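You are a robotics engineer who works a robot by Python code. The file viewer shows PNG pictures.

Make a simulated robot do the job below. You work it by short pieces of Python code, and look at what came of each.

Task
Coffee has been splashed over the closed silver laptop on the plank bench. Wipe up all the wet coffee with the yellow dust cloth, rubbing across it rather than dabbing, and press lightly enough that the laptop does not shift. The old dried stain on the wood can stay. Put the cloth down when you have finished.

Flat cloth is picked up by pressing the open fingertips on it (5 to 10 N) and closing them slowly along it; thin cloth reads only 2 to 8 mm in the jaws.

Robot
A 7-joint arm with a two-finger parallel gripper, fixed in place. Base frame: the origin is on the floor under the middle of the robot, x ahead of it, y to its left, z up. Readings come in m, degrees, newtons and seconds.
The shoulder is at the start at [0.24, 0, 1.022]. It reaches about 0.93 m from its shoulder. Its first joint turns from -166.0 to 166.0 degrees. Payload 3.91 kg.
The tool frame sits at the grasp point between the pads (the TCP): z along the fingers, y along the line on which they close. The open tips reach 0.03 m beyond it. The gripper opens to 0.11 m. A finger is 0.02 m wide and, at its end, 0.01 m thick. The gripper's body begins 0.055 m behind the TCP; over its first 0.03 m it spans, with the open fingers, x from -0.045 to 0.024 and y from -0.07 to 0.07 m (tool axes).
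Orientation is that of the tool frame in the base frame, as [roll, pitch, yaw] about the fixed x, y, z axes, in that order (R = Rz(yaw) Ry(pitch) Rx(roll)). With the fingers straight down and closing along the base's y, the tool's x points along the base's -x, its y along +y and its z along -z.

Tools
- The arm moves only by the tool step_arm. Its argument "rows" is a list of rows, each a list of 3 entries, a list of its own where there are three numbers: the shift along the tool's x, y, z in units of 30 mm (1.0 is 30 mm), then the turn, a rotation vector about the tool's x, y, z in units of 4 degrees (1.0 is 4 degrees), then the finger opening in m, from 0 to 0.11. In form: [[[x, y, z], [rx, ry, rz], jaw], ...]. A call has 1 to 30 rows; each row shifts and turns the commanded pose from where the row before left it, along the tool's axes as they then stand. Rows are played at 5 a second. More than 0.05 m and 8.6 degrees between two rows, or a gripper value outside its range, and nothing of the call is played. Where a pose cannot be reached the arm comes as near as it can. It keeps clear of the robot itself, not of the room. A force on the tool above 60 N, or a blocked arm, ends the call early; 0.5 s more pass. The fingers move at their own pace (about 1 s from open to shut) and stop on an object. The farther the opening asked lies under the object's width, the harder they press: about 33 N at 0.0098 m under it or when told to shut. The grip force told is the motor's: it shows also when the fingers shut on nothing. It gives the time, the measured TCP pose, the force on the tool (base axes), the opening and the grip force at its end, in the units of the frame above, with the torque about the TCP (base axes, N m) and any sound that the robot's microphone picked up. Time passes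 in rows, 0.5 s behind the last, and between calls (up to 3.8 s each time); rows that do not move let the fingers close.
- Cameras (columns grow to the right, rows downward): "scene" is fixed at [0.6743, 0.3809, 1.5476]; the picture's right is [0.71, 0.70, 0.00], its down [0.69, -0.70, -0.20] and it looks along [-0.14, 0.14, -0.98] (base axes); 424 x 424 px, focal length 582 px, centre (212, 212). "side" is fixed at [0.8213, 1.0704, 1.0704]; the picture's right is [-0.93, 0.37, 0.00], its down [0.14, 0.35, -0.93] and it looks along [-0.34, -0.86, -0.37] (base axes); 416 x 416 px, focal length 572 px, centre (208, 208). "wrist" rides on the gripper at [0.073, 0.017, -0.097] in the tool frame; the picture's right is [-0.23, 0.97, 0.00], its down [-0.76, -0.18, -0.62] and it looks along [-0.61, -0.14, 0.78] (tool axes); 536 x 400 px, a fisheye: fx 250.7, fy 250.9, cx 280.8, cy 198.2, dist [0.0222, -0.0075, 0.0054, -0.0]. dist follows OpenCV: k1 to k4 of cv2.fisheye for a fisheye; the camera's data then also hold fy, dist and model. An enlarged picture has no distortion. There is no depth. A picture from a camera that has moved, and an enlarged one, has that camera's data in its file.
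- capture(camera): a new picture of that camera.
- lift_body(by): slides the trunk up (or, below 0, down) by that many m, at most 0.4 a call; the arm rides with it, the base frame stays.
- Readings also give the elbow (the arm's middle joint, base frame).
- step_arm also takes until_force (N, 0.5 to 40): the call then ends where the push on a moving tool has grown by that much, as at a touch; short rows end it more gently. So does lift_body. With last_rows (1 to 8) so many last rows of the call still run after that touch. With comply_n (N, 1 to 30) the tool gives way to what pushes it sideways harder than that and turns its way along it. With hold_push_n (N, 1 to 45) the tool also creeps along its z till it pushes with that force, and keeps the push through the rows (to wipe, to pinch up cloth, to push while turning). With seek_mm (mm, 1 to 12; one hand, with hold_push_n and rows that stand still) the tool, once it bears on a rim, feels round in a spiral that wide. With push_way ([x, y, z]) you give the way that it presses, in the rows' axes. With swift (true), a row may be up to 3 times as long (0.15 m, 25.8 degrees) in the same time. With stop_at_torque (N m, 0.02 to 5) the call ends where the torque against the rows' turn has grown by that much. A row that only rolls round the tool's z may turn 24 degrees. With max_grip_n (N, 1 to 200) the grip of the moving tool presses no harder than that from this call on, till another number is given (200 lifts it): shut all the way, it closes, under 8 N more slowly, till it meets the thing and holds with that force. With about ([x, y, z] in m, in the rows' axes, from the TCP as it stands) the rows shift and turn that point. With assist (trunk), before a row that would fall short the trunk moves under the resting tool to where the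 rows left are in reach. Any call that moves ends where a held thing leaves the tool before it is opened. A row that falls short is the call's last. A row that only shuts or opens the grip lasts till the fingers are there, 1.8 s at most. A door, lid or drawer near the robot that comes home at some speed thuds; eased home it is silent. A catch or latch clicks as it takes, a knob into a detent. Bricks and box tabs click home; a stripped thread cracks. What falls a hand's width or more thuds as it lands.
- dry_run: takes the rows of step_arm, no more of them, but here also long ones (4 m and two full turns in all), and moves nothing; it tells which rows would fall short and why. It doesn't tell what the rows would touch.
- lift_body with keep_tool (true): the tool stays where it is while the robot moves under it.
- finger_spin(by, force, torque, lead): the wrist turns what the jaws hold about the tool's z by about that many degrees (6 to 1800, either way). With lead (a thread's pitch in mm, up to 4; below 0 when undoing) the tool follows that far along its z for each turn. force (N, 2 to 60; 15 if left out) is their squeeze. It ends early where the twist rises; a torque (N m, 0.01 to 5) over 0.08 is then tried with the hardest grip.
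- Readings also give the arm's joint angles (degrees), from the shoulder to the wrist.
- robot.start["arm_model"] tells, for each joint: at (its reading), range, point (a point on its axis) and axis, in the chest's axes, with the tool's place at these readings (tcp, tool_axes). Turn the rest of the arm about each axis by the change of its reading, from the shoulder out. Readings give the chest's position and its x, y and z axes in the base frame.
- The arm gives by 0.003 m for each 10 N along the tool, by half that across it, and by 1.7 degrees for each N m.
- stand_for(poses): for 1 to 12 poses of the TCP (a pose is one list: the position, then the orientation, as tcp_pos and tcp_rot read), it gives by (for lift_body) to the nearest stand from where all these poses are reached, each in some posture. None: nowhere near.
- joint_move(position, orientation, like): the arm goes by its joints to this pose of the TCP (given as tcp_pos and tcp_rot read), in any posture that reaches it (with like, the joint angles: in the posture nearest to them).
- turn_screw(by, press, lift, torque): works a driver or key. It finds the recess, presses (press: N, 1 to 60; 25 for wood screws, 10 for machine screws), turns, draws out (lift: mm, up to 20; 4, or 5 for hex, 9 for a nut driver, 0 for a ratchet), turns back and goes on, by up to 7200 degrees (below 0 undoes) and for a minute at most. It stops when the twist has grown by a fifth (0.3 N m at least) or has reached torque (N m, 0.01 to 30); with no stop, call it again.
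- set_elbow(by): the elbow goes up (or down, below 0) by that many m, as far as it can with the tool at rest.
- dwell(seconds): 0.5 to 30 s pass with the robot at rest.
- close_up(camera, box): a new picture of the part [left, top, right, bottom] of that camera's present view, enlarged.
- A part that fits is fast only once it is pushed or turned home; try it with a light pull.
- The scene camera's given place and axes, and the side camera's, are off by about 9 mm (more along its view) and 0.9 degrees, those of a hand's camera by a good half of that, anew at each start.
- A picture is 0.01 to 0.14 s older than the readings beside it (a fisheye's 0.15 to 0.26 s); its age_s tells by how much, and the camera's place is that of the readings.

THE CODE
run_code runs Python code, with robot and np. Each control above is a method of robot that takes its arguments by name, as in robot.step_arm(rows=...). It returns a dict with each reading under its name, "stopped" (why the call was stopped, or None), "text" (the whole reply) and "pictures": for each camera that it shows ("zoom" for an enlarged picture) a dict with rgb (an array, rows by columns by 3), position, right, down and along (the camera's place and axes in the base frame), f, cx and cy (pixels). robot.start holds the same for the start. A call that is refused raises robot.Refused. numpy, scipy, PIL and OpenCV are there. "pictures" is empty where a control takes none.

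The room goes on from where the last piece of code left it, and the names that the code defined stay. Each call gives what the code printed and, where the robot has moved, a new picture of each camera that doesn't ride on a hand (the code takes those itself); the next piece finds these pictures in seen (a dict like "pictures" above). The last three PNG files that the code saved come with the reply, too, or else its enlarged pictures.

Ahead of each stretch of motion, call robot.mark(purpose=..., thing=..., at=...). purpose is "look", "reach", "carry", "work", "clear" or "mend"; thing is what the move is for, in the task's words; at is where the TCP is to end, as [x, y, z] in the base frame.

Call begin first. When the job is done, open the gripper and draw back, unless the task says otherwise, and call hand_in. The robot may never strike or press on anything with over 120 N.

Request:
begin()

```text
The code runs in /workdir/runs/start0.
clock: 0.0
tcp_pos: [0.6495, 0.15, 0.9296]
tcp_rot: [-180.0, -0.1, -180.0]
wrist_force: [-0.4, 1.2, 0.6]
moment: [-0.01, 0.05, 0.03]
gripper_width: 0.1099
grasp_force: 0.0
joint angles: [37.9, 97.1, -77.4, 114.3, -78.2, 98.4, -102.0]
elbow: [0.5443, -0.1929, 1.0746]
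trunk travel left (down, up): [-0.537, 0.145]
chest position: [0.1396, -0.0008, 1.022]
chest axes: [[1.0, 0.0, 0.0], [0.0, 1.0, 0.0], [0.0, 0.0, 1.0]]
at 0 s; pictures: scene, side
```

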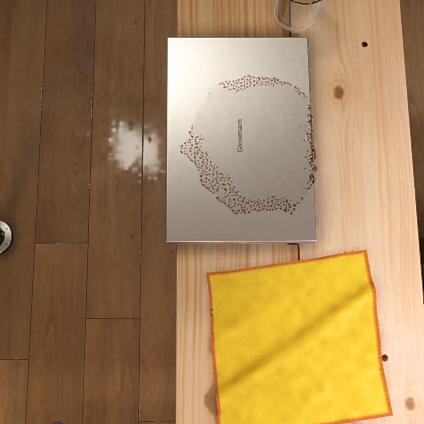

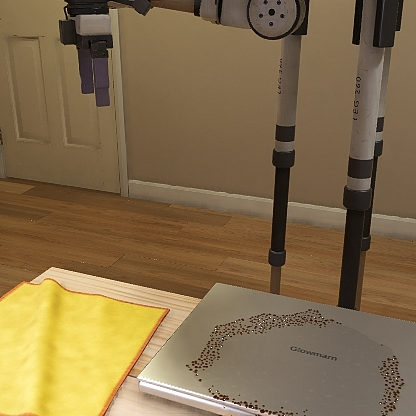

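```python
from PIL import Image
import cv2
print(robot.start.keys())
for k,v in robot.start.items():
    if k not in('pictures','text'): print(k,v)
for c,p in robot.start['pictures'].items():
    print(c,{k:v for k,v in p.items() if k!='rgb'})
def sv(p,name,s=1):
    im=Image.fromarray(p['rgb'] if isinstance(p,dict) else p)
    if s!=1: im=im.resize((int(im.width*s),int(im.height*s)),Image.LANCZOS)
    im.save(name)
w=robot.capture(camera='wrist'); print(w['text'])
W0=w['pictures']['wrist']
sv(robot.start['pictures']['scene'],'a.png',2.5);sv(robot.start['pictures']['side'],'b.png',2.5);sv(W0,'c.png',2)
```

```text
dict_keys(['stopped', 'text', 'clock', 'tcp_pos', 'tcp_rot', 'wrist_force', 'moment', 'gripper_width', 'grasp_force', 'joint angles', 'elbow', 'trunk travel left (down, up)', 'chest position', 'chest axes', 'pictures', 'arm_model'])
stopped None
clock 0.0
tcp_pos [0.6495, 0.15, 0.9296]
tcp_rot [-180.0, -0.1, -180.0]
wrist_force [-0.4, 1.2, 0.6]
moment [-0.01, 0.05, 0.03]
gripper_width 0.1099
grasp_force 0.0
joint angles [37.9, 97.1, -77.4, 114.3, -78.2, 98.4, -102.0]
elbow [0.5443, -0.1929, 1.0746]
trunk travel left (down, up) [-0.537, 0.145]
chest position [0.1396, -0.0008, 1.022]
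chest axes [[1.0, 0.0, 0.0], [0.0, 1.0, 0.0], [0.0, 0.0, 1.0]]
arm_model {'at': [37.86, 97.14, -77.39, 114.27, -78.18, 98.39, -101.96], 'range': [[-164.0, 164.0], [-66.0, 124.0], [-147.0, 147.0], [2.0, 147.0], [-164.0, 164.0], [-115.0, 115.0], [-172.0, 172.0]], 'point': [[0.1, 0.0, 0.1], [0.1, 0.0, 0.0], [0.1846, -0.0658, 0.0134], [0.4024, -0.1915, 0.0524], [0.4595, -0.0881, 0.0764], [0.5096, 0.1488, 0.1123], [0.5096, 0.1488, 0.0423]], 'axis': [[0.0, 0.0, -1.0], [-0.6138, -0.7895, 0.0], [0.7834, -0.609, 0.1244], [-0.2299, -0.0979, 0.9683], [0.2046, 0.9678, 0.1464], [-0.9784, 0.2068, 0.0001], [0.0, 0.0005, -1.0]], 'slides': [False, False, False, False, False, False, False], 'tcp': [0.5096, 0.1489, -0.0927], 'tool_axes': [[-1.0, -0.0005, 0.0], [-0.0005, 1.0, 0.0005], [0.0, 0.0005, -1.0]]}
scene {'position': array([0.6743, 0.3809, 1.5476]), 'right': array([0.7125, 0.7017, 0.    ]), 'down': array([ 0.6877, -0.6982, -0.1987]), 'along': array([-0.1394,  0.1416, -0.9801]), 'f': 582.5, 'cx': 212.0, 'cy': 212.0, 'age_s': 0.042}
wrist {'position': array([0.5758, 0.1662, 1.0265]), 'right': array([2.273e-01, 9.739e-01, 9.000e-04]), 'down': array([ 0.7614, -0.1783,  0.6233]), 'along': array([ 0.6071, -0.141 , -0.782 ]), 'f': 250.7, 'cx': 280.8, 'cy': 198.2, 'fy': 250.9, 'dist': array([ 0.0222, -0.0075,  0.0054, -0.    ]), 'model': 'fisheye', 'age_s': 0.226}
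side {'position': array([0.8213, 1.0704, 1.0704]), 'right': array([-0.9308,  0.3655,  0.    ]), 'down': array([ 0.1364,  0.3475, -0.9277]), 'along': array([-0.339 , -0.8635, -0.3733]), 'f': 571.5, 'cx': 208.0, 'cy': 208.0, 'age_s': 0.025}
taken
at 0 s; pictures: a.png, b.png, c.png
```

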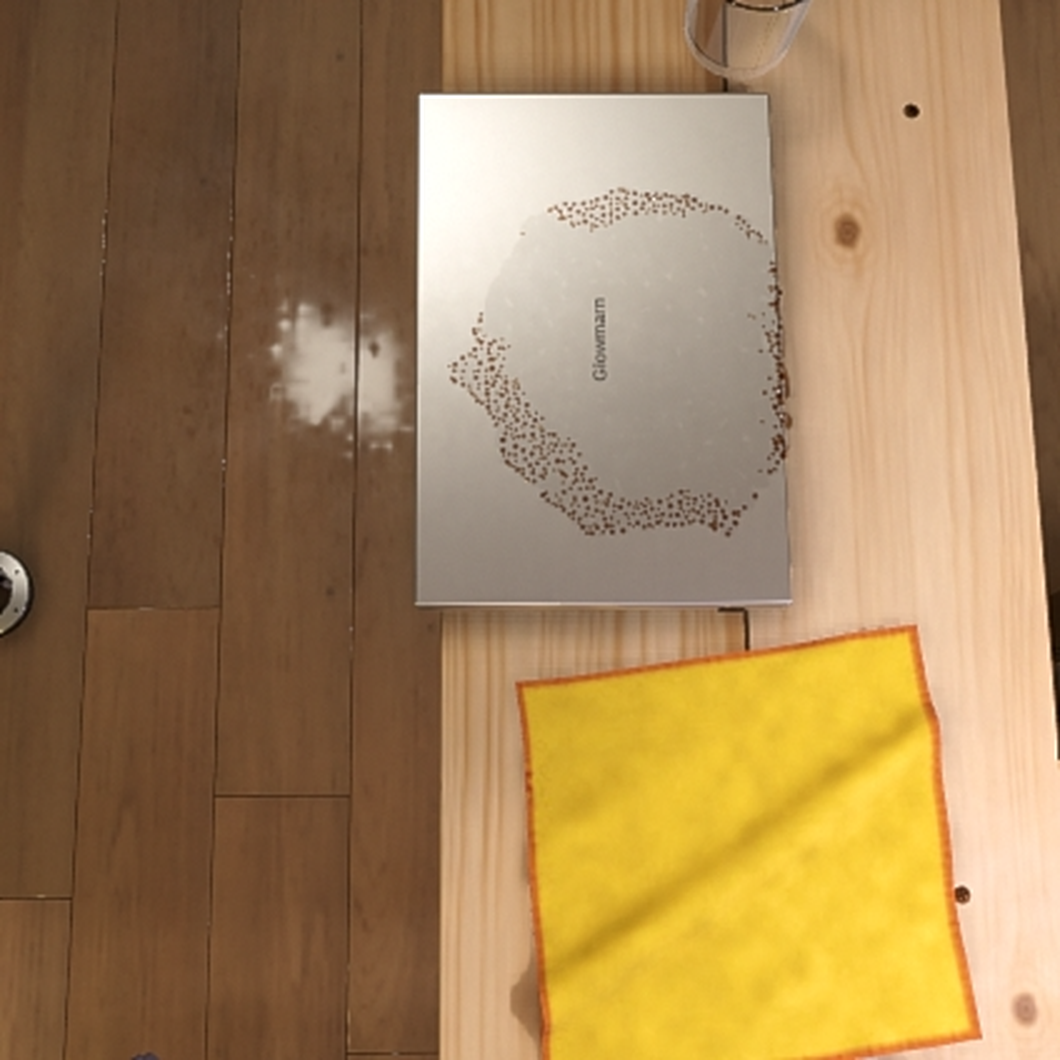

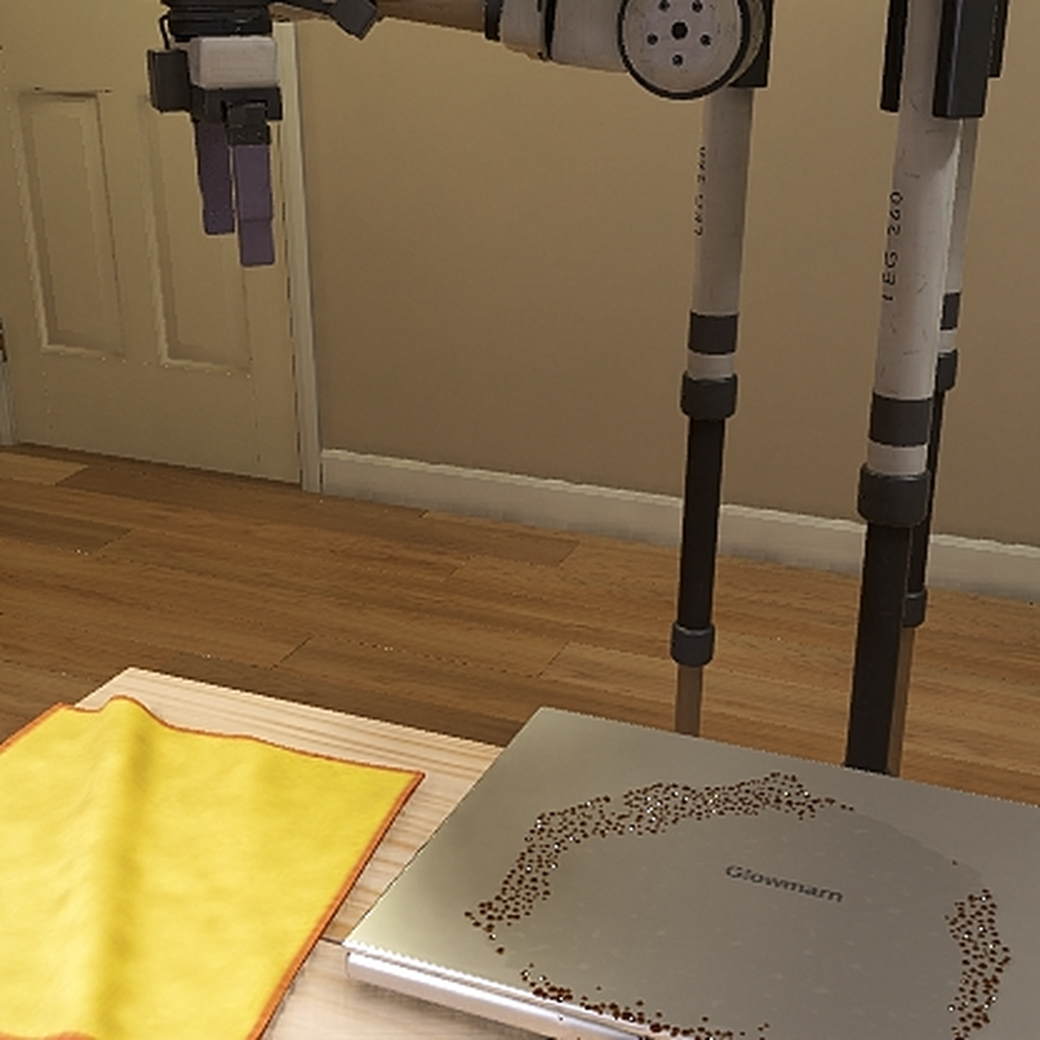

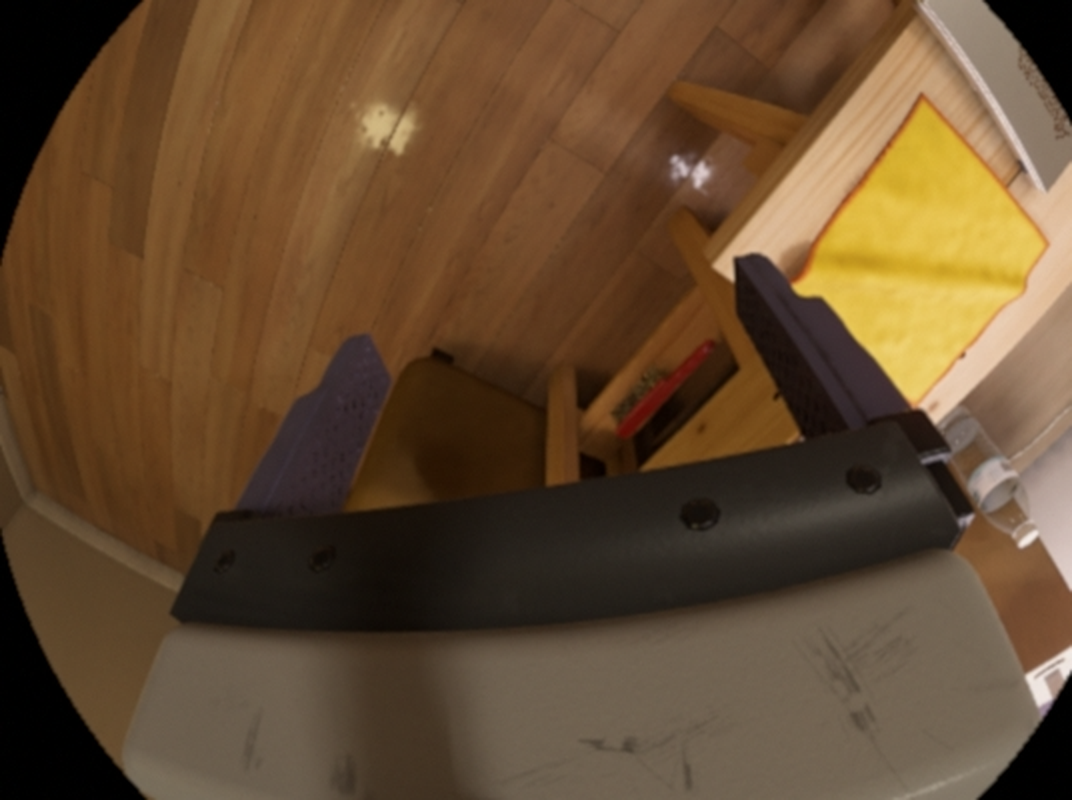

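```python
S0=robot.start['pictures']['scene'];D0=robot.start['pictures']['side']
def ray(p,u,v):
    x=(u-p['cx'])/p['f']; y=(v-p['cy'])/p.get('fy',p['f'])
    if p.get('model')=='fisheye':
        td=np.hypot(x,y); k=p['dist']; t=td
        for _ in range(20): t=td/(1+k[0]*t**2+k[1]*t**4+k[2]*t**6+k[3]*t**8)
        d=np.sin(t)*(x/td*np.array(p['right'])+y/td*np.array(p['down']))+np.cos(t)*np.array(p['along'])
    else: d=x*np.array(p['right'])+y*np.array(p['down'])+np.array(p['along'])
    return np.array(p['position']),d/np.linalg.norm(d)
def tri(*rs):
    A=np.zeros((3,3));b=np.zeros(3)
    for o,d in rs:
        M=np.eye(3)-np.outer(d,d);A+=M;b+=M@o
    X=np.linalg.solve(A,b)
    return X.round(4),[round(np.linalg.norm(np.cross(X-o,d)),4) for o,d in rs]
def onz(p,u,v,z):
    o,d=ray(p,u,v); return o+d*(z-o[2])/d[2]
def proj(p,X):
    X=np.array(X)-p['position']; c=np.stack([X@p['right'],X@p['down'],X@p['along']],-1)
    if p.get('model')=='fisheye':
        r=np.hypot(c[...,0],c[...,1]);t=np.arctan2(r,c[...,2]);k=p['dist'];td=t*(1+k[0]*t**2+k[1]*t**4+k[2]*t**6+k[3]*t**8)
        return np.stack([p['cx']+p['f']*td*c[...,0]/r,p['cy']+p['fy']*td*c[...,1]/r],-1)
    return np.stack([p['cx']+p['f']*c[...,0]/c[...,2],p['cy']+p['f']*c[...,1]/c[...,2]],-1)
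print('lap near',tri(ray(S0,416/2.5,604/2.5),ray(D0,542/2.5,708/2.5)))
print('lap far',tri(ray(S0,792/2.5,602/2.5),ray(D0,344/2.5,943/2.5)),tri(ray(S0,792/2.5,602/2.5),ray(D0,344/2.5,943/2.5),ray(W0,1046/2,188/2)))
print('cloth',tri(ray(S0,517/2.5,683/2.5),ray(D0,425/2.5,773/2.5)),tri(ray(S0,517/2.5,683/2.5),ray(D0,425/2.5,773/2.5),ray(W0,923/2,93/2)))
z1=robot.close_up(camera='scene',box=[160,60,330,230])['pictures']['zoom']
z2=robot.close_up(camera='side',box=[130,270,416,416])['pictures']['zoom']
z3=robot.close_up(camera='scene',box=[270,90,370,200])['pictures']['zoom']
print(z1['rgb'].shape,z2['rgb'].shape,{k:v for k,v in z1.items() if k!='rgb'})
sv(z1,'a.png',1);sv(z2,'b.png',1);sv(z3,'c.png',1)
```

```text
lap near (array([0.5431, 0.423 , 0.6754]), [np.float64(0.0102), np.float64(0.0102)])
lap far (array([0.7021, 0.5841, 0.6782]), [np.float64(0.008), np.float64(0.008)]) (array([0.7037, 0.5858, 0.6824]), [np.float64(0.0095), np.float64(0.0071), np.float64(0.0036)])
cloth (array([0.6173, 0.434 , 0.6557]), [np.float64(0.0088), np.float64(0.0088)]) (array([0.6217, 0.4386, 0.6632]), [np.float64(0.0126), np.float64(0.0073), np.float64(0.0071)])
(424, 424, 3) (416, 416, 3) {'position': array([0.6743, 0.3809, 1.5476]), 'right': array([0.7125, 0.7017, 0.    ]), 'down': array([ 0.6877, -0.6982, -0.1987]), 'along': array([-0.1394,  0.1416, -0.9801]), 'f': 1452.7, 'cx': 129.7, 'cy': 379.1, 'age_s': 0.042}
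at 0 s; pictures: a.png, b.png, c.png
```

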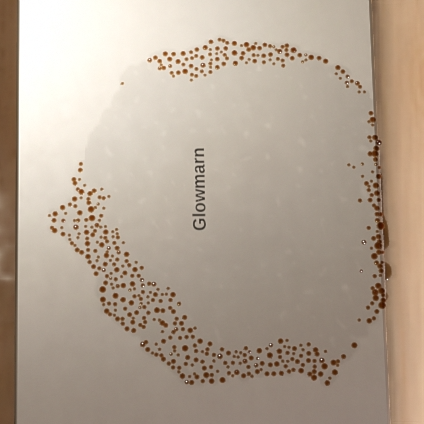

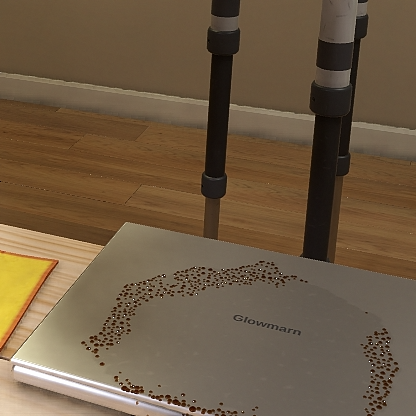

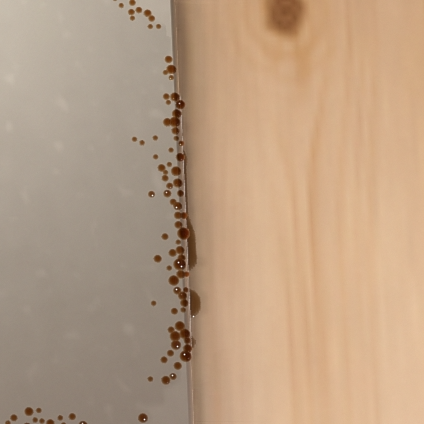

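```python
def cu(cam,box): return robot.close_up(camera=cam,box=box)['pictures']['zoom']
a=cu('scene',[290,130,340,180]); b=cu('side',[200,376,260,416]); c=cu('scene',[180,354,250,424]); d=cu('side',[10,255,90,335])
def mont(ps,name,s=1.5,cols=2):
    ims=[(p['rgb'] if isinstance(p,dict) else p) for p in ps]
    H=max(i.shape[0] for i in ims);Wd=max(i.shape[1] for i in ims)
    rows=(len(ims)+cols-1)//cols
    M=np.zeros((H*rows,Wd*cols,3),np.uint8)
    for k,i in enumerate(ims): M[(k//cols)*H:(k//cols)*H+i.shape[0],(k%cols)*Wd:(k%cols)*Wd+i.shape[1]]=i
    sv(M,name,s)
mont([a,b,c,d],'a.png')
e=cu('wrist',[436,0,536,110]); f_=cu('wrist',[350,70,450,170]); g=cu('scene',[260,0,340,80]); h=cu('scene',[175,70,255,150])
mont([e,f_,g,h],'b.png',1.3)
```

```text
at 0 s; pictures: a.png, b.png
```

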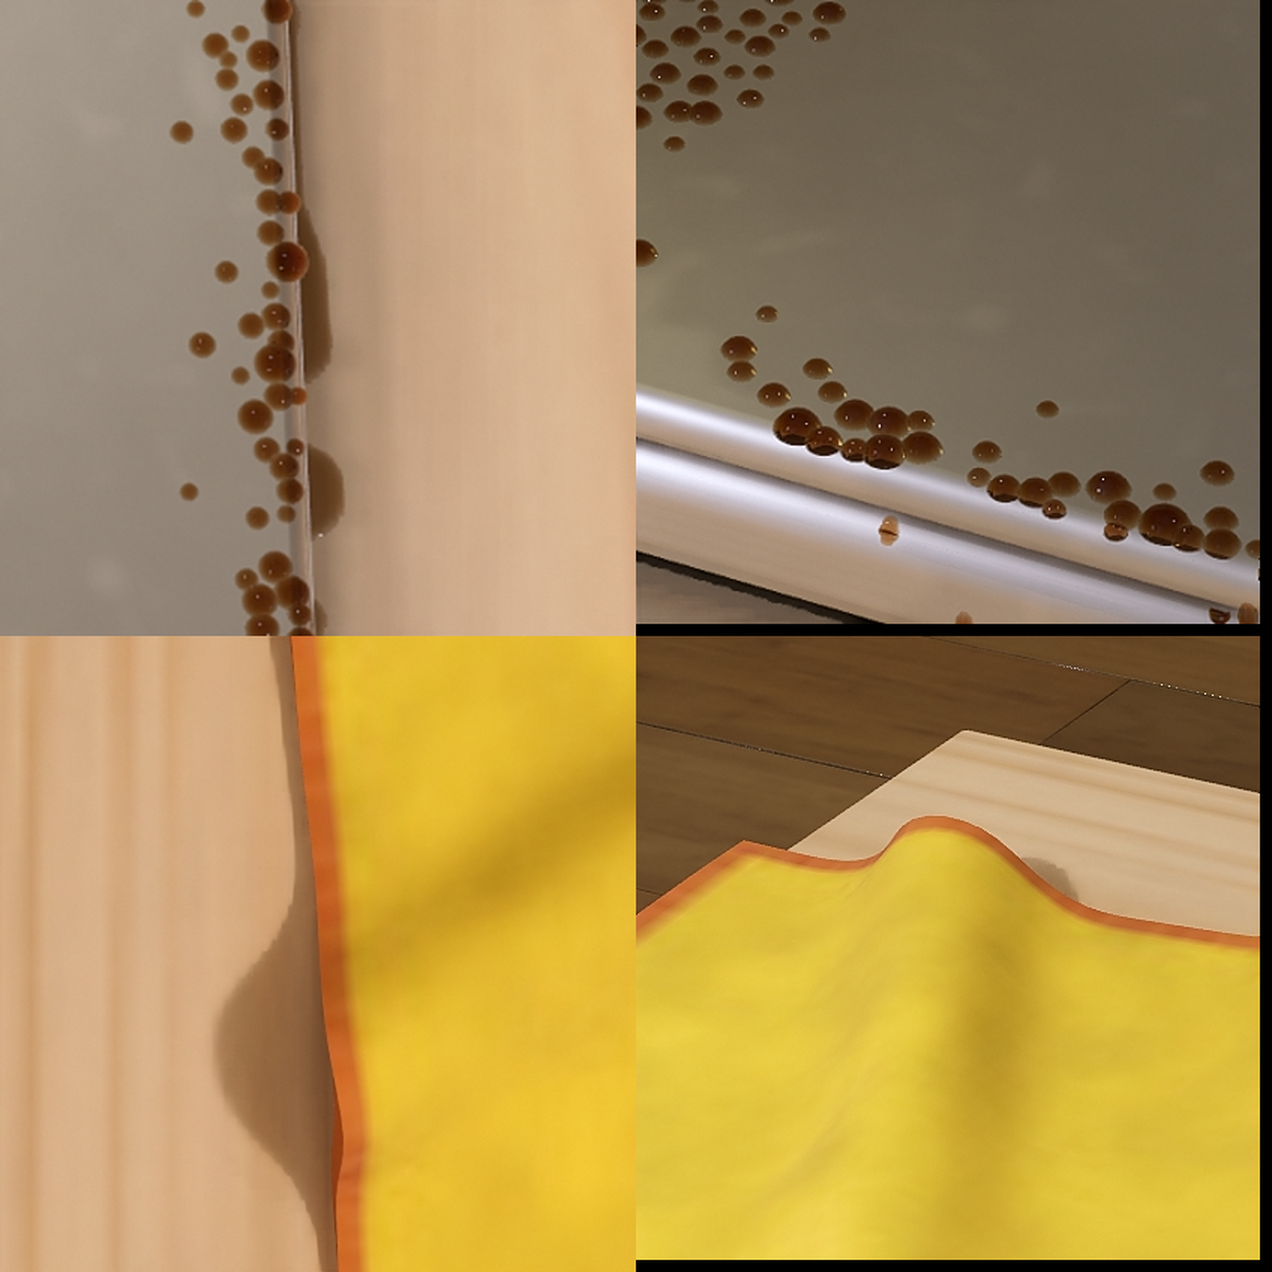

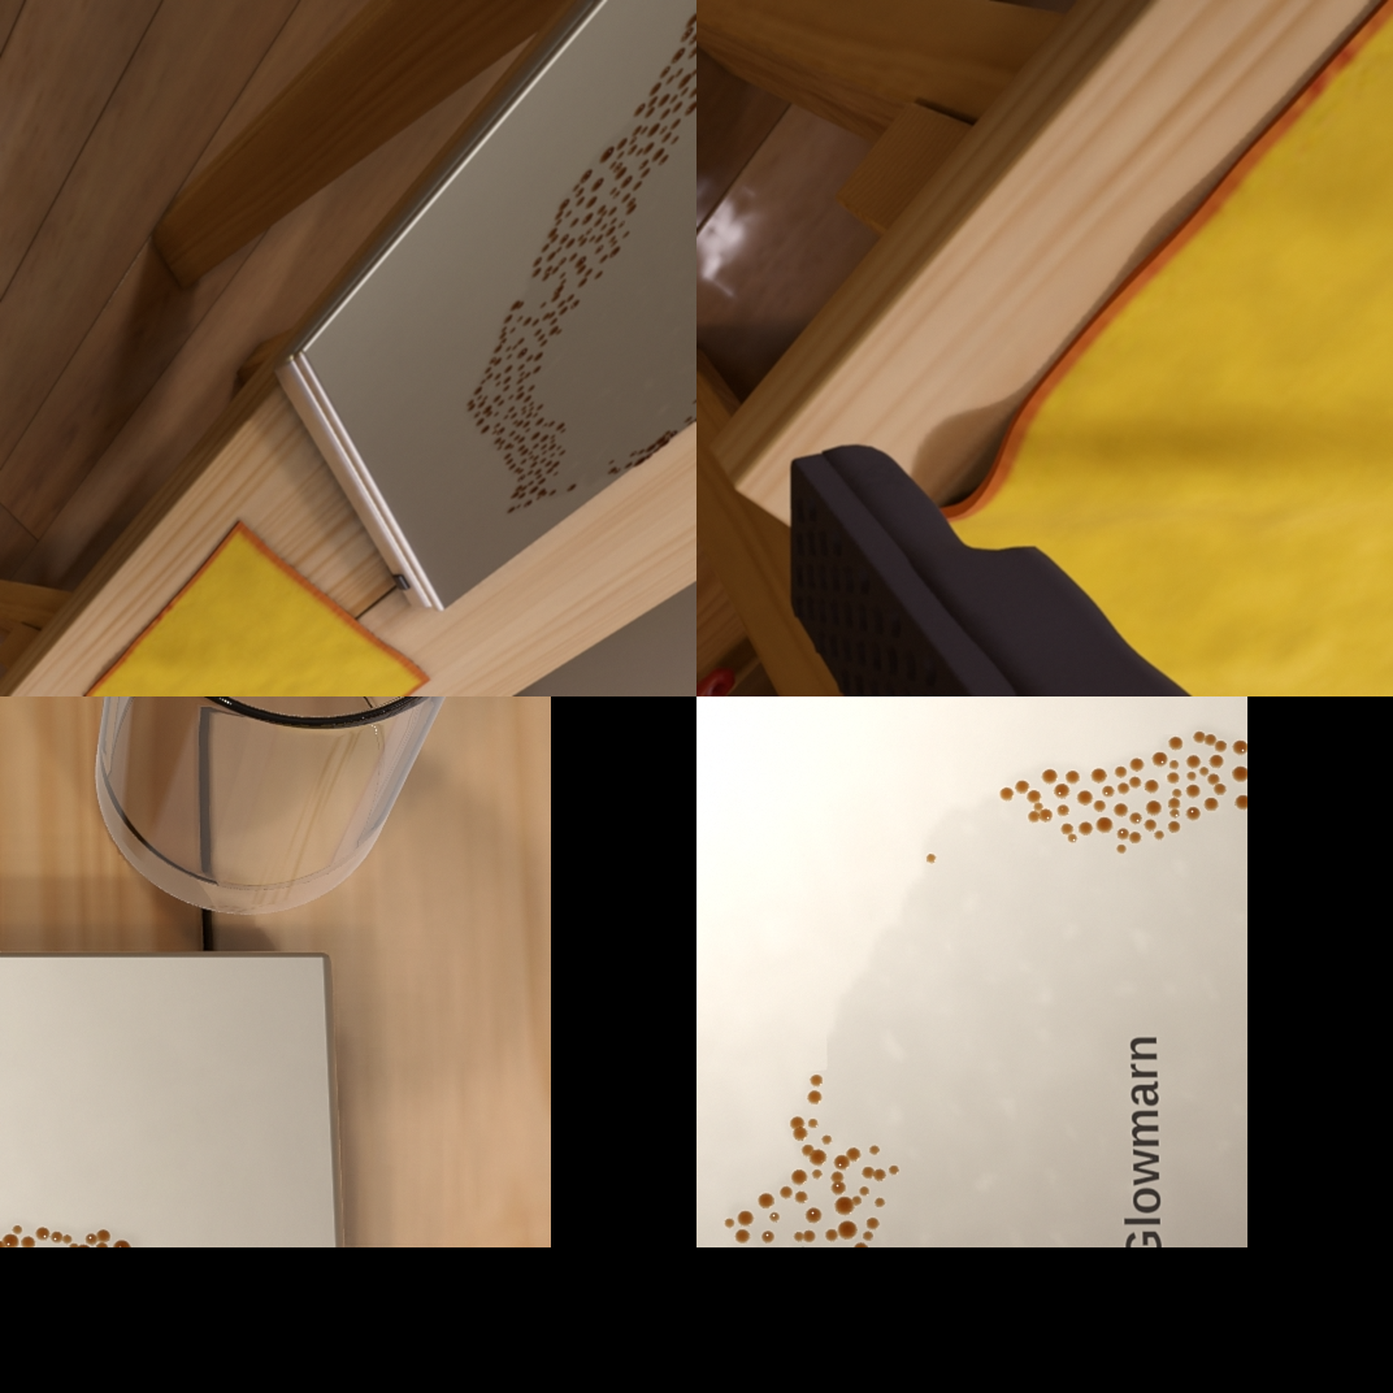

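```python
wa=cu('wrist',[400,130,536,290]); wb=e
sa=cu('side',[50,20,150,120]); sb=cu('side',[120,270,260,410]); sc=cu('scene',[155,170,325,340])
sv(wa,'a.png',1.6); mont([sa,sb],'b.png',2); mont([sc,wb],'c.png',2)
for p in (wa,wb): print({k:v for k,v in p.items() if k!='rgb'},p['rgb'].shape)
```

```text
{'position': array([0.5758, 0.1662, 1.0265]), 'right': array([2.273e-01, 9.739e-01, 9.000e-04]), 'down': array([ 0.7614, -0.1783,  0.6233]), 'along': array([ 0.6071, -0.141 , -0.782 ]), 'f': 463.4, 'cx': -237.6, 'cy': 228.7, 'age_s': 0.226} (536, 536, 3)
{'position': array([0.5758, 0.1662, 1.0265]), 'right': array([2.273e-01, 9.739e-01, 9.000e-04]), 'down': array([ 0.7614, -0.1783,  0.6233]), 'along': array([ 0.6071, -0.141 , -0.782 ]), 'f': 310.9, 'cx': -130.8, 'cy': 666.5, 'age_s': 0.226} (536, 536, 3)
at 0 s; pictures: a.png, b.png
```

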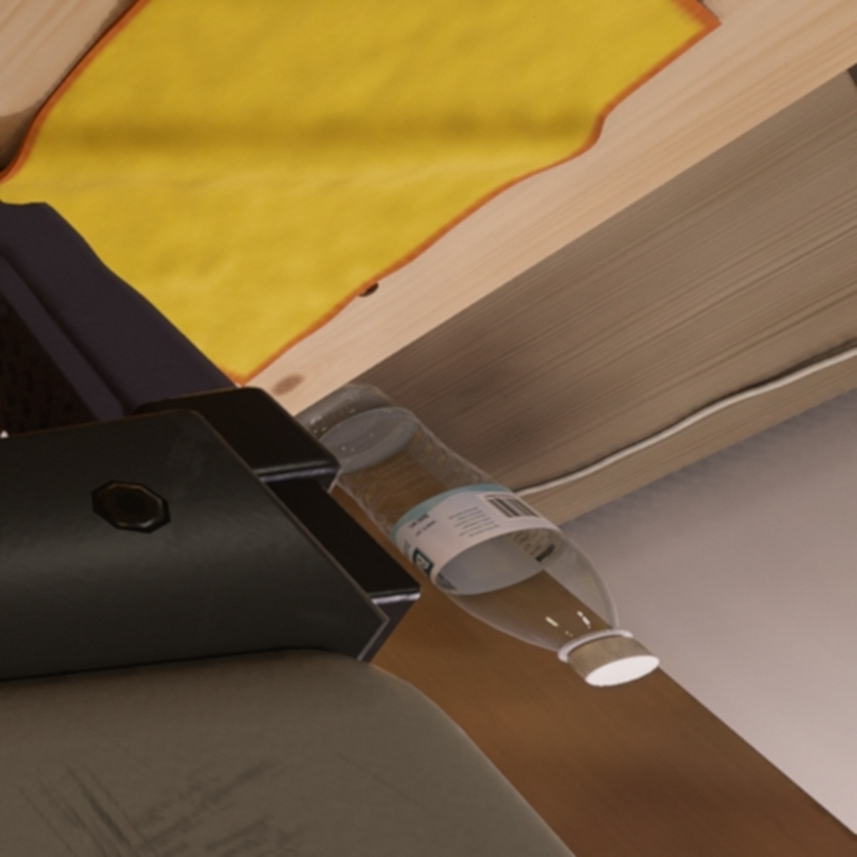

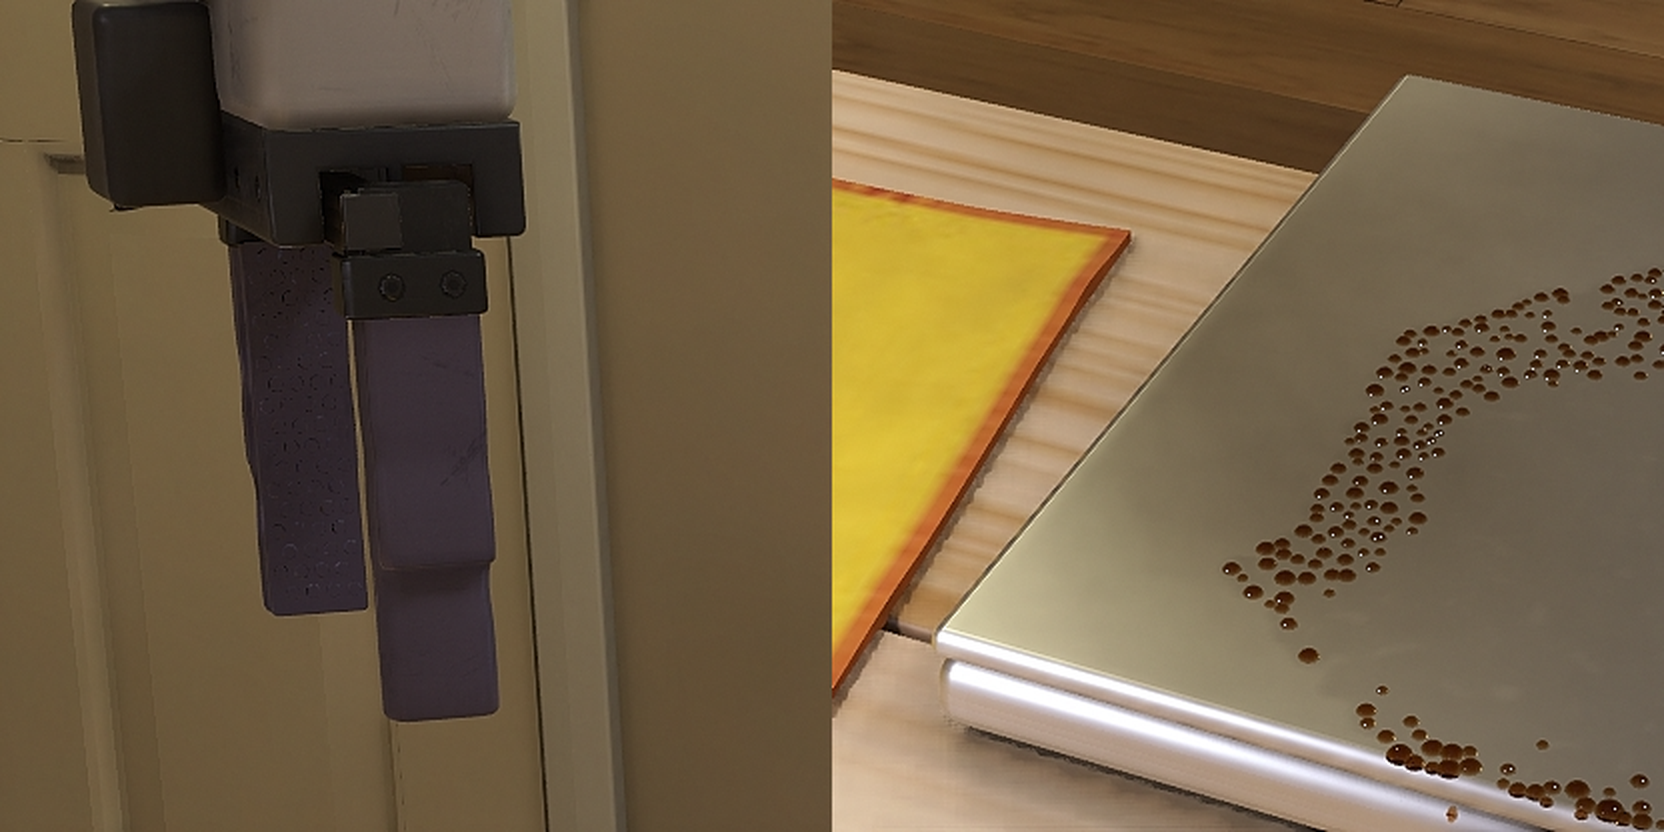

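```python
from scipy.spatial.transform import Rotation as Rot
from scipy.optimize import least_squares
def adj(p,x):
    q=dict(p);R=Rot.from_rotvec(x[3:]).as_matrix()
    q['position']=np.array(p['position'])+x[:3]
    for k in('right','down','along'): q[k]=R@np.array(p[k])
    return q
# observations: name -> list of (camera id, pic, u, v)
obs={
'ln':[(0,S0,416/2.5,604/2.5),(1,sb,(1408-832)/2,75/2),(2,wb,300/1.3,352/1.3)],
'lf':[(0,S0,792/2.5,602/2.5),(1,sb,(936-832)/2,632/2),(2,wb,444/1.3,608/1.3)],
'c1':[(0,S0,516/2.5,683/2.5),(1,sb,(1131-832)/2,232/2),(2,wb,240/1.3,521/1.3)],
'c2':[(0,S0,917/2.5,626/2.5),(2,wb,430/1.3,679/1.3)],
'c3':[(0,S0,982/2.5,1038/2.5),(2,wa,243/1.6,384/1.6)],
'hole':[(0,S0,962/2.5,894/2.5),(2,wa,368/1.6,289/1.6)],
'd1':[(0,z1,327.5,383),(1,sb,(1231-832)/2,569/2),(2,wb,511/1.3,511/1.3)],
'd2':[(0,z1,354.5,345),(1,sb,(1309-832)/2,656/2),(2,wb,572/1.3,488/1.3)],
'd3':[(0,z1,122,83.5),(1,z2,366,313)],
}
known=[(1,sa,441/2,719/2,np.array([0.6495,0.15+0.065,0.8996])),(1,sa,318/2,612/2,np.array([0.6495,0.15-0.055,0.8996]))]
names=list(obs)
def res(x):
    r=[]
    for i,n in enumerate(names):
        X=x[18+3*i:21+3*i]
        for c,p,u,v in obs[n]:
            r+=list((proj(adj(p,x[6*c:6*c+6]),X)-[u,v])/p['f']/0.0015)
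    for c,p,u,v,X in known: r+=list((proj(adj(p,x[6*c:6*c+6]),X)-[u,v])/p['f']/0.002)
    for c,s in enumerate((1,1,0.55)):
        r+=list(x[6*c:6*c+3]/(0.007*s))+list(x[6*c+3:6*c+6]/np.radians(0.6*s))
    zz=lambda n:x[20+3*names.index(n)]
    r+=[(zz(n)-zz('d1'))/0.001 for n in('ln','lf','d2','d3')]+[(zz(n)-zz('c1'))/0.002 for n in('c2','c3')]
    return np.array(r)
x0=np.concatenate([np.zeros(18)]+[tri(*[ray(p,u,v) for c,p,u,v in obs[n]])[0] for n in names])
sol=least_squares(res,x0);x=sol.x;print(sol.cost)
np.set_printoptions(precision=4,suppress=True)
for c in range(3): print(x[6*c:6*c+3],np.degrees(x[6*c+3:6*c+6]))
for i,n in enumerate(names): print(n,x[18+3*i:21+3*i])
XS,XD,XW=x[:6],x[6:12],x[12:18]
S=adj(S0,XS)
zl=x[20+3*names.index('d1')]; zt=x[20+3*names.index('c1')]-0.003
L=[onz(S,u/2.5,v/2.5,zl) for u,v in[(416,604),(792,602),(769,95),(419,94)]]
print(np.array(L),[np.linalg.norm(L[i]-L[(i+1)%4]) for i in range(4)])
print('cloth',[onz(S,u/2.5,v/2.5,zt) for u,v in[(516,683),(917,626),(982,1038),(548,1090)]])
print('ridge',onz(S,545/2.5,1020/2.5,zt+0.015),onz(S,938/2.5,720/2.5,zt+0.01))
print('glass',onz(S,737/2.5,33/2.5,zt),onz(S,737/2.5,79/2.5,zt),onz(S,686/2.5,30/2.5,zt))
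print('bottle',onz(adj(wa,XW),340/1.6,410/1.6,zt))
print('bench',[onz(S,u/2.5,v/2.5,zt) for u,v in[(443,0),(441,1059),(1000,0),(1059,760)]], onz(adj(d,XD),(965-636)/1.5,(731-636)/1.5,zt))
```

```text
6.704247108680824
[ 0.004   0.0031 -0.0099] [ 0.0599 -0.6582  0.0536]
[0.0013 0.004  0.0027] [-0.4571  0.1071 -0.3947]
[-0.0027 -0.0018  0.0015] [-0.0046  0.0814  0.1498]
ln [0.5508 0.4284 0.6869]
lf [0.7066 0.5852 0.6867]
c1 [0.6233 0.439  0.667 ]
c2 [0.771  0.6329 0.6669]
c3 [0.9559 0.4818 0.6673]
hole [0.8959 0.5335 0.6654]
d1 [0.6535 0.589  0.6874]
d2 [0.6491 0.6171 0.6876]
d3 [0.4332 0.6365 0.6876]
[[0.5507 0.4286 0.6874]
 [0.7075 0.5854 0.6874]
 [0.4777 0.8134 0.6874]
 [0.3205 0.6577 0.6874]] [np.float64(0.22174132306925884), np.float64(0.32370376920410976), np.float64(0.2213065506585349), np.float64(0.32482115574625864)]
cloth [array([0.6238, 0.4385, 0.664 ]), array([0.7721, 0.6334, 0.664 ]), array([0.9571, 0.4819, 0.664 ]), array([0.7993, 0.2871, 0.664 ])]
ridge [0.7698 0.3143 0.679 ] [0.8171 0.5976 0.674 ]
glass [0.4274 0.8427 0.664 ] [0.4497 0.8188 0.664 ] [0.4022 0.8206 0.664 ]
bottle [0.9981 0.5535 0.664 ]
bench [array([0.2741, 0.7233, 0.664 ]), array([0.7441, 0.2562, 0.664 ]), array([0.5343, 0.9828, 0.664 ]), array([0.8857, 0.633 , 0.664 ])] [0.7531 0.2501 0.664 ]
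at 0 s; pictures: none, as the robot has not moved
```

```python
O=np.array([0.5507,0.4286,0]);EA=np.array([-0.709,0.7052,0]);EB=np.array([0.7052,0.709,0]);EZ=np.array([0,0,1.])
def ab(a,b,z): return O+a*EA+b*EB+z*EZ
def toab(P): P=np.array(P)-O; return np.array([P@EA,P@EB,P[2]])
def ori(phi,th):
    p,t=np.radians([phi,th]); z=np.array([np.sin(t)*np.cos(p),np.sin(t)*np.sin(p),-np.cos(t)]);x=np.array([np.cos(t)*np.cos(p),np.cos(t)*np.sin(p),np.sin(t)])
    return Rot.from_matrix(np.stack([x,np.cross(z,x),z],1))
last=robot.start
def pose(r=None):
    r=r or last; return np.array(r['tcp_pos']),Rot.from_euler('xyz',r['tcp_rot'],degrees=True)
def tip(r=None):
    p,R=pose(r); return p+R.apply([0,0,0.03])
def tcp_of(t,R): return np.array(t)-R.apply([0,0,0.03])
def rows_from(seq,start=None):
    p,R=start or pose(); rows=[]
    for q,Q,j in seq:
        rows.append([(R.inv().apply(q-p)/0.03).tolist(),(np.degrees((R.inv()*Q).as_rotvec())/4).tolist(),float(j)]);p,R=q,Q
    return rows
def ease(n,k=0.25):
    t=(np.arange(n)+0.5)/n; v=np.minimum(1,np.minimum(t,1-t)/k+0.15); return np.cumsum(v)/v.sum()
def bez(P,s):
    P=[np.array(p,float) for p in P]
    while len(P)>1: P=[(1-s)*P[i]+s*P[i+1] for i in range(len(P)-1)]
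    return P[0]
def curve(pts,Q,j0,j1,n,start=None):
    p,R=start or pose(); rv=(R.inv()*Q).as_rotvec()
    return [(bez([p]+list(pts),s),R*Rot.from_rotvec(rv*s),j0+(j1-j0)*s) for s in ease(n)]
def go(rows,**k):
    global last
    last=robot.step_arm(rows=rows,**k); print(last['text']); print('tip ab',toab(tip())); return last
Rg=ori(80,20); G=np.array([0.792,0.455,0.664])
pre=tcp_of(G+[0,0,0.05],Rg)
seq=curve([pre+[-0.02,-0.05,0.14],pre],Rg,0.11,0.09,19)
rows=rows_from(seq)
print(max(np.linalg.norm(r[0])*30 for r in rows),max(np.linalg.norm(r[1])*4 for r in rows))
print(robot.dry_run(rows=rows)['text'])
for th in (25,30,35,40):
    Rw=ori(68,th)
    sq=[(tcp_of(G,Rg),Rg,0.09)]+[(tcp_of(ab(a,b,0.695),Rw),Rw,0) for a,b in[(0.03,0.03),(0.28,0.03),(0.03,0.22),(0.15,0.22),(0.275,0.21),(0.2,0.25)]]
    print(th,robot.dry_run(rows=rows_from(seq+sq))['text'])
o,dd=ray(adj(g,XS),340/1.3,(727-697)/1.3)
for z in(0.74,0.76,0.78,0.8): print(toab(o+dd*(z-o[2])/dd[2]))
```

```text
31.13990749742381 6.515671411295831
every row is in reach
25 would fall short: row 26 (row 26: the arm is stretched; short by 0.054 m and 0.0 degrees; the last pose is in reach with the trunk moved by -0.05 m; with assist the robot looks for a place from which the rows are in reach)
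30 every row is in reach
35 every row is in reach
40 every row is in reach
[0.3502 0.2162 0.74  ]
[0.3384 0.2122 0.76  ]
[0.3265 0.2082 0.78  ]
[0.3147 0.2043 0.8   ]
at 0 s; pictures: scene, side
```

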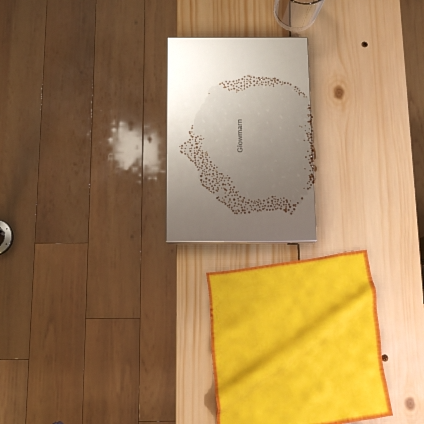

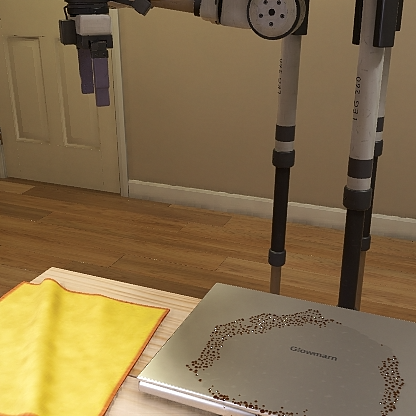

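```python
robot.mark(purpose='reach',thing='yellow dust cloth',at=tcp_of(G+[0,0,0.005],Rg).tolist())
go(rows)
W1=robot.capture(camera='wrist')['pictures']['wrist']; sv(W1,'a.png',2)
```

```text
clock: 4.2
tcp_pos: [0.7894, 0.4434, 0.7406]
tcp_rot: [179.8, -20.0, 80.1]
wrist_force: [0.5, -0.1, -0.2]
moment: [-0.01, 0.01, -0.03]
gripper_width: 0.0911
grasp_force: 0.1
joint angles: [-5.0, 82.2, -91.8, 59.4, -90.4, 65.3, -16.8]
elbow: [0.5916, 0.0661, 0.9726]
joints allow a turn about the tool's z of: [190.0, -150.0]
trunk travel left (down, up): [-0.537, 0.145]
chest position: [0.1396, -0.0008, 1.022]
chest axes: [[1.0, 0.0, -0.0001], [0.0, 1.0, 0.0], [0.0001, 0.0, 1.0]]
tip ab [-0.153   0.1873  0.7124]
at 4 s; pictures: scene, side, a.png
```

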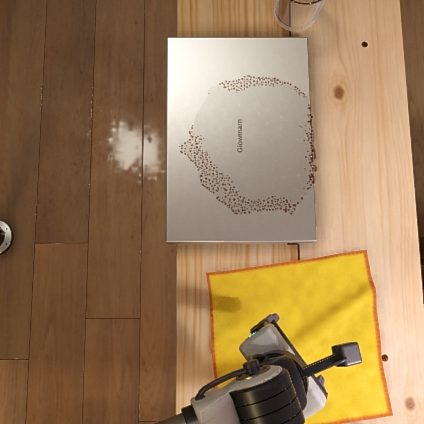

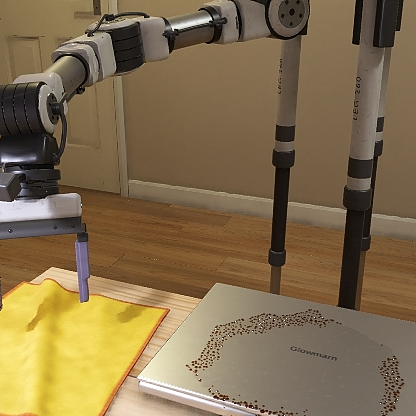

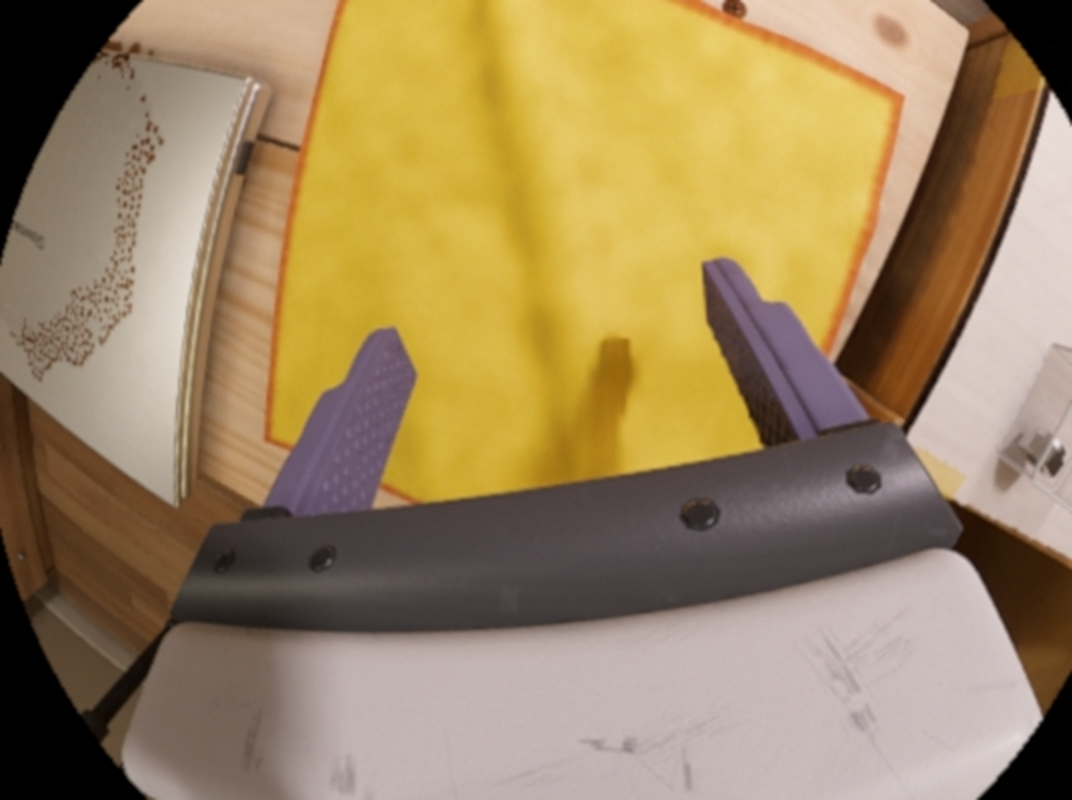

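```python
zz=cu('wrist',[20,0,140,90]); sv(zz,'b.png',1.6)
p,R=pose()
seq=[(p+np.array([0.001,0.001,-0.06])*(i+1)/12,Rg,0.09) for i in range(12)]
go(rows_from(seq),until_force=4)
W2=robot.capture(camera='wrist')['pictures']['wrist']; sv(W2,'a.png',2)
```

```text
clock: 7.0
tcp_pos: [0.7915, 0.4432, 0.6963]
tcp_rot: [179.9, -20.1, 80.3]
wrist_force: [-0.3, -1.1, -0.1]
moment: [0.02, 0.01, -0.01]
gripper_width: 0.09
grasp_force: 0.1
joint angles: [-6.3, 78.7, -93.1, 55.9, -91.4, 61.9, -19.1]
elbow: [0.586, 0.0744, 0.951]
joints allow a turn about the tool's z of: [190.0, -150.0]
trunk travel left (down, up): [-0.537, 0.145]
chest position: [0.1394, -0.0009, 1.022]
chest axes: [[1.0, 0.0, 0.0002], [0.0, 1.0, 0.0001], [-0.0002, -0.0001, 1.0]]
stopped in row 11: the force on the tool changed by as much as was asked; the commanded pose now lies on the row's line, as far along as the tool got
tip ab [-0.1545  0.1886  0.6681]
at 7 s; pictures: scene, side, b.png, a.png
```

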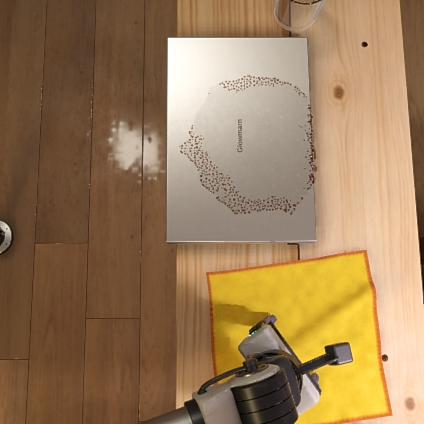

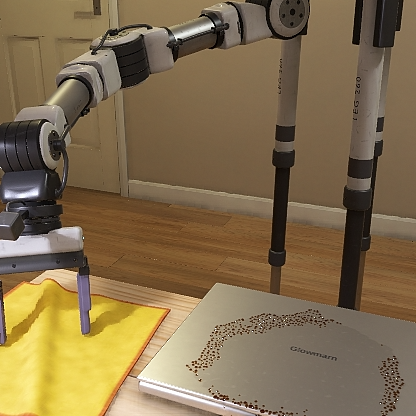

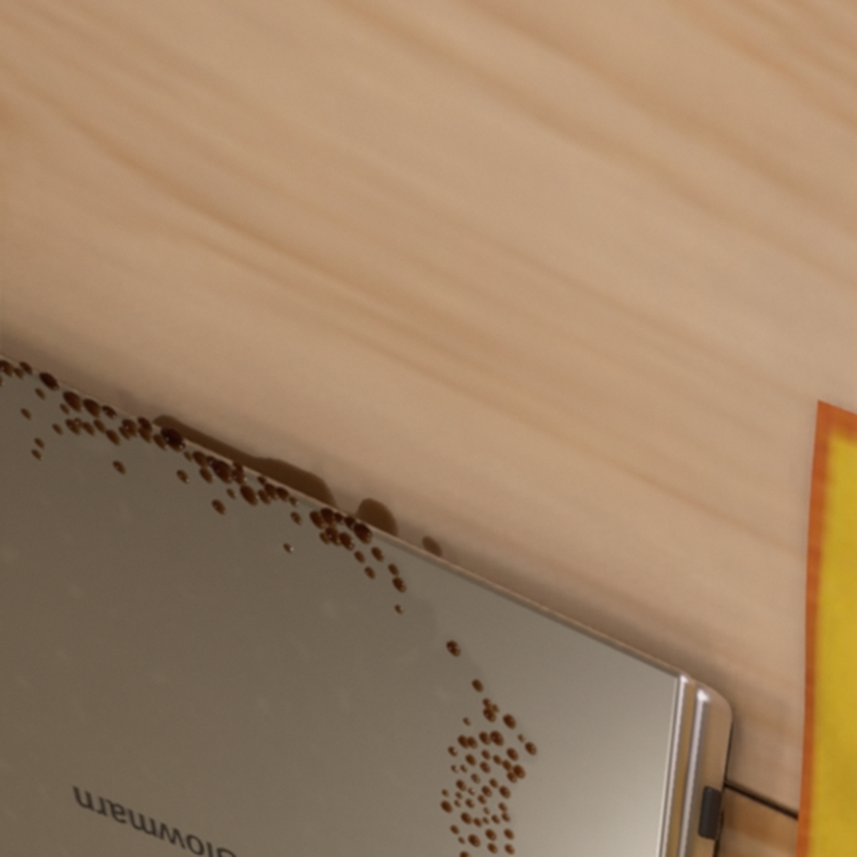

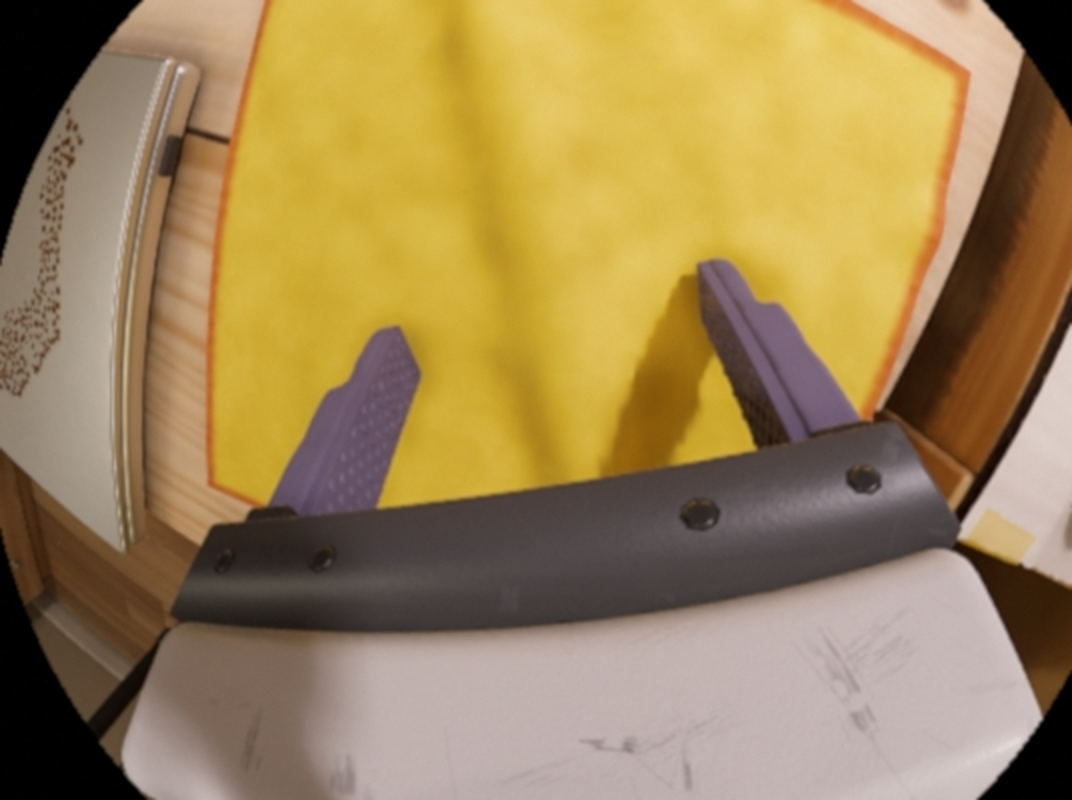

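```python
p,R=pose()
down=R.inv().apply([0,0,-1]).tolist()
robot.mark(purpose='reach',thing='yellow dust cloth',at=p.tolist())
Z=[0,0,0]
rows=[[Z,Z,0.09]]*4+[[Z,Z,float(j)] for j in np.linspace(0.084,0,15)]+[[Z,Z,0]]*2
go(rows,hold_push_n=7,push_way=down)
W3=robot.capture(camera='wrist')['pictures']['wrist']; sv(W3,'a.png',2)
sv(cu('side',[0,236,180,416]),'b.png',2)
```

```text
clock: 39.9
tcp_pos: [0.7926, 0.4457, 0.697]
tcp_rot: [-180.0, -20.5, 79.7]
wrist_force: [0.4, -0.2, 6.8]
mean force: [-0.22, -0.35, 6.93]
moment: [0.02, -0.02, -0.02]
gripper_width: 0.0021
grasp_force: 32.4
joint angles: [-6.5, 78.5, -93.0, 55.4, -91.1, 61.8, -19.1]
elbow: [0.5858, 0.075, 0.9495]
joints allow a turn about the tool's z of: [190.0, -150.0]
trunk travel left (down, up): [-0.537, 0.145]
chest position: [0.1392, -0.0011, 1.0221]
chest axes: [[1.0, 0.0, 0.0006], [0.0, 1.0, 0.0004], [-0.0006, -0.0004, 1.0]]
tip ab [-0.1535  0.1914  0.6689]
at 40 s; pictures: scene, side, a.png, b.png
```

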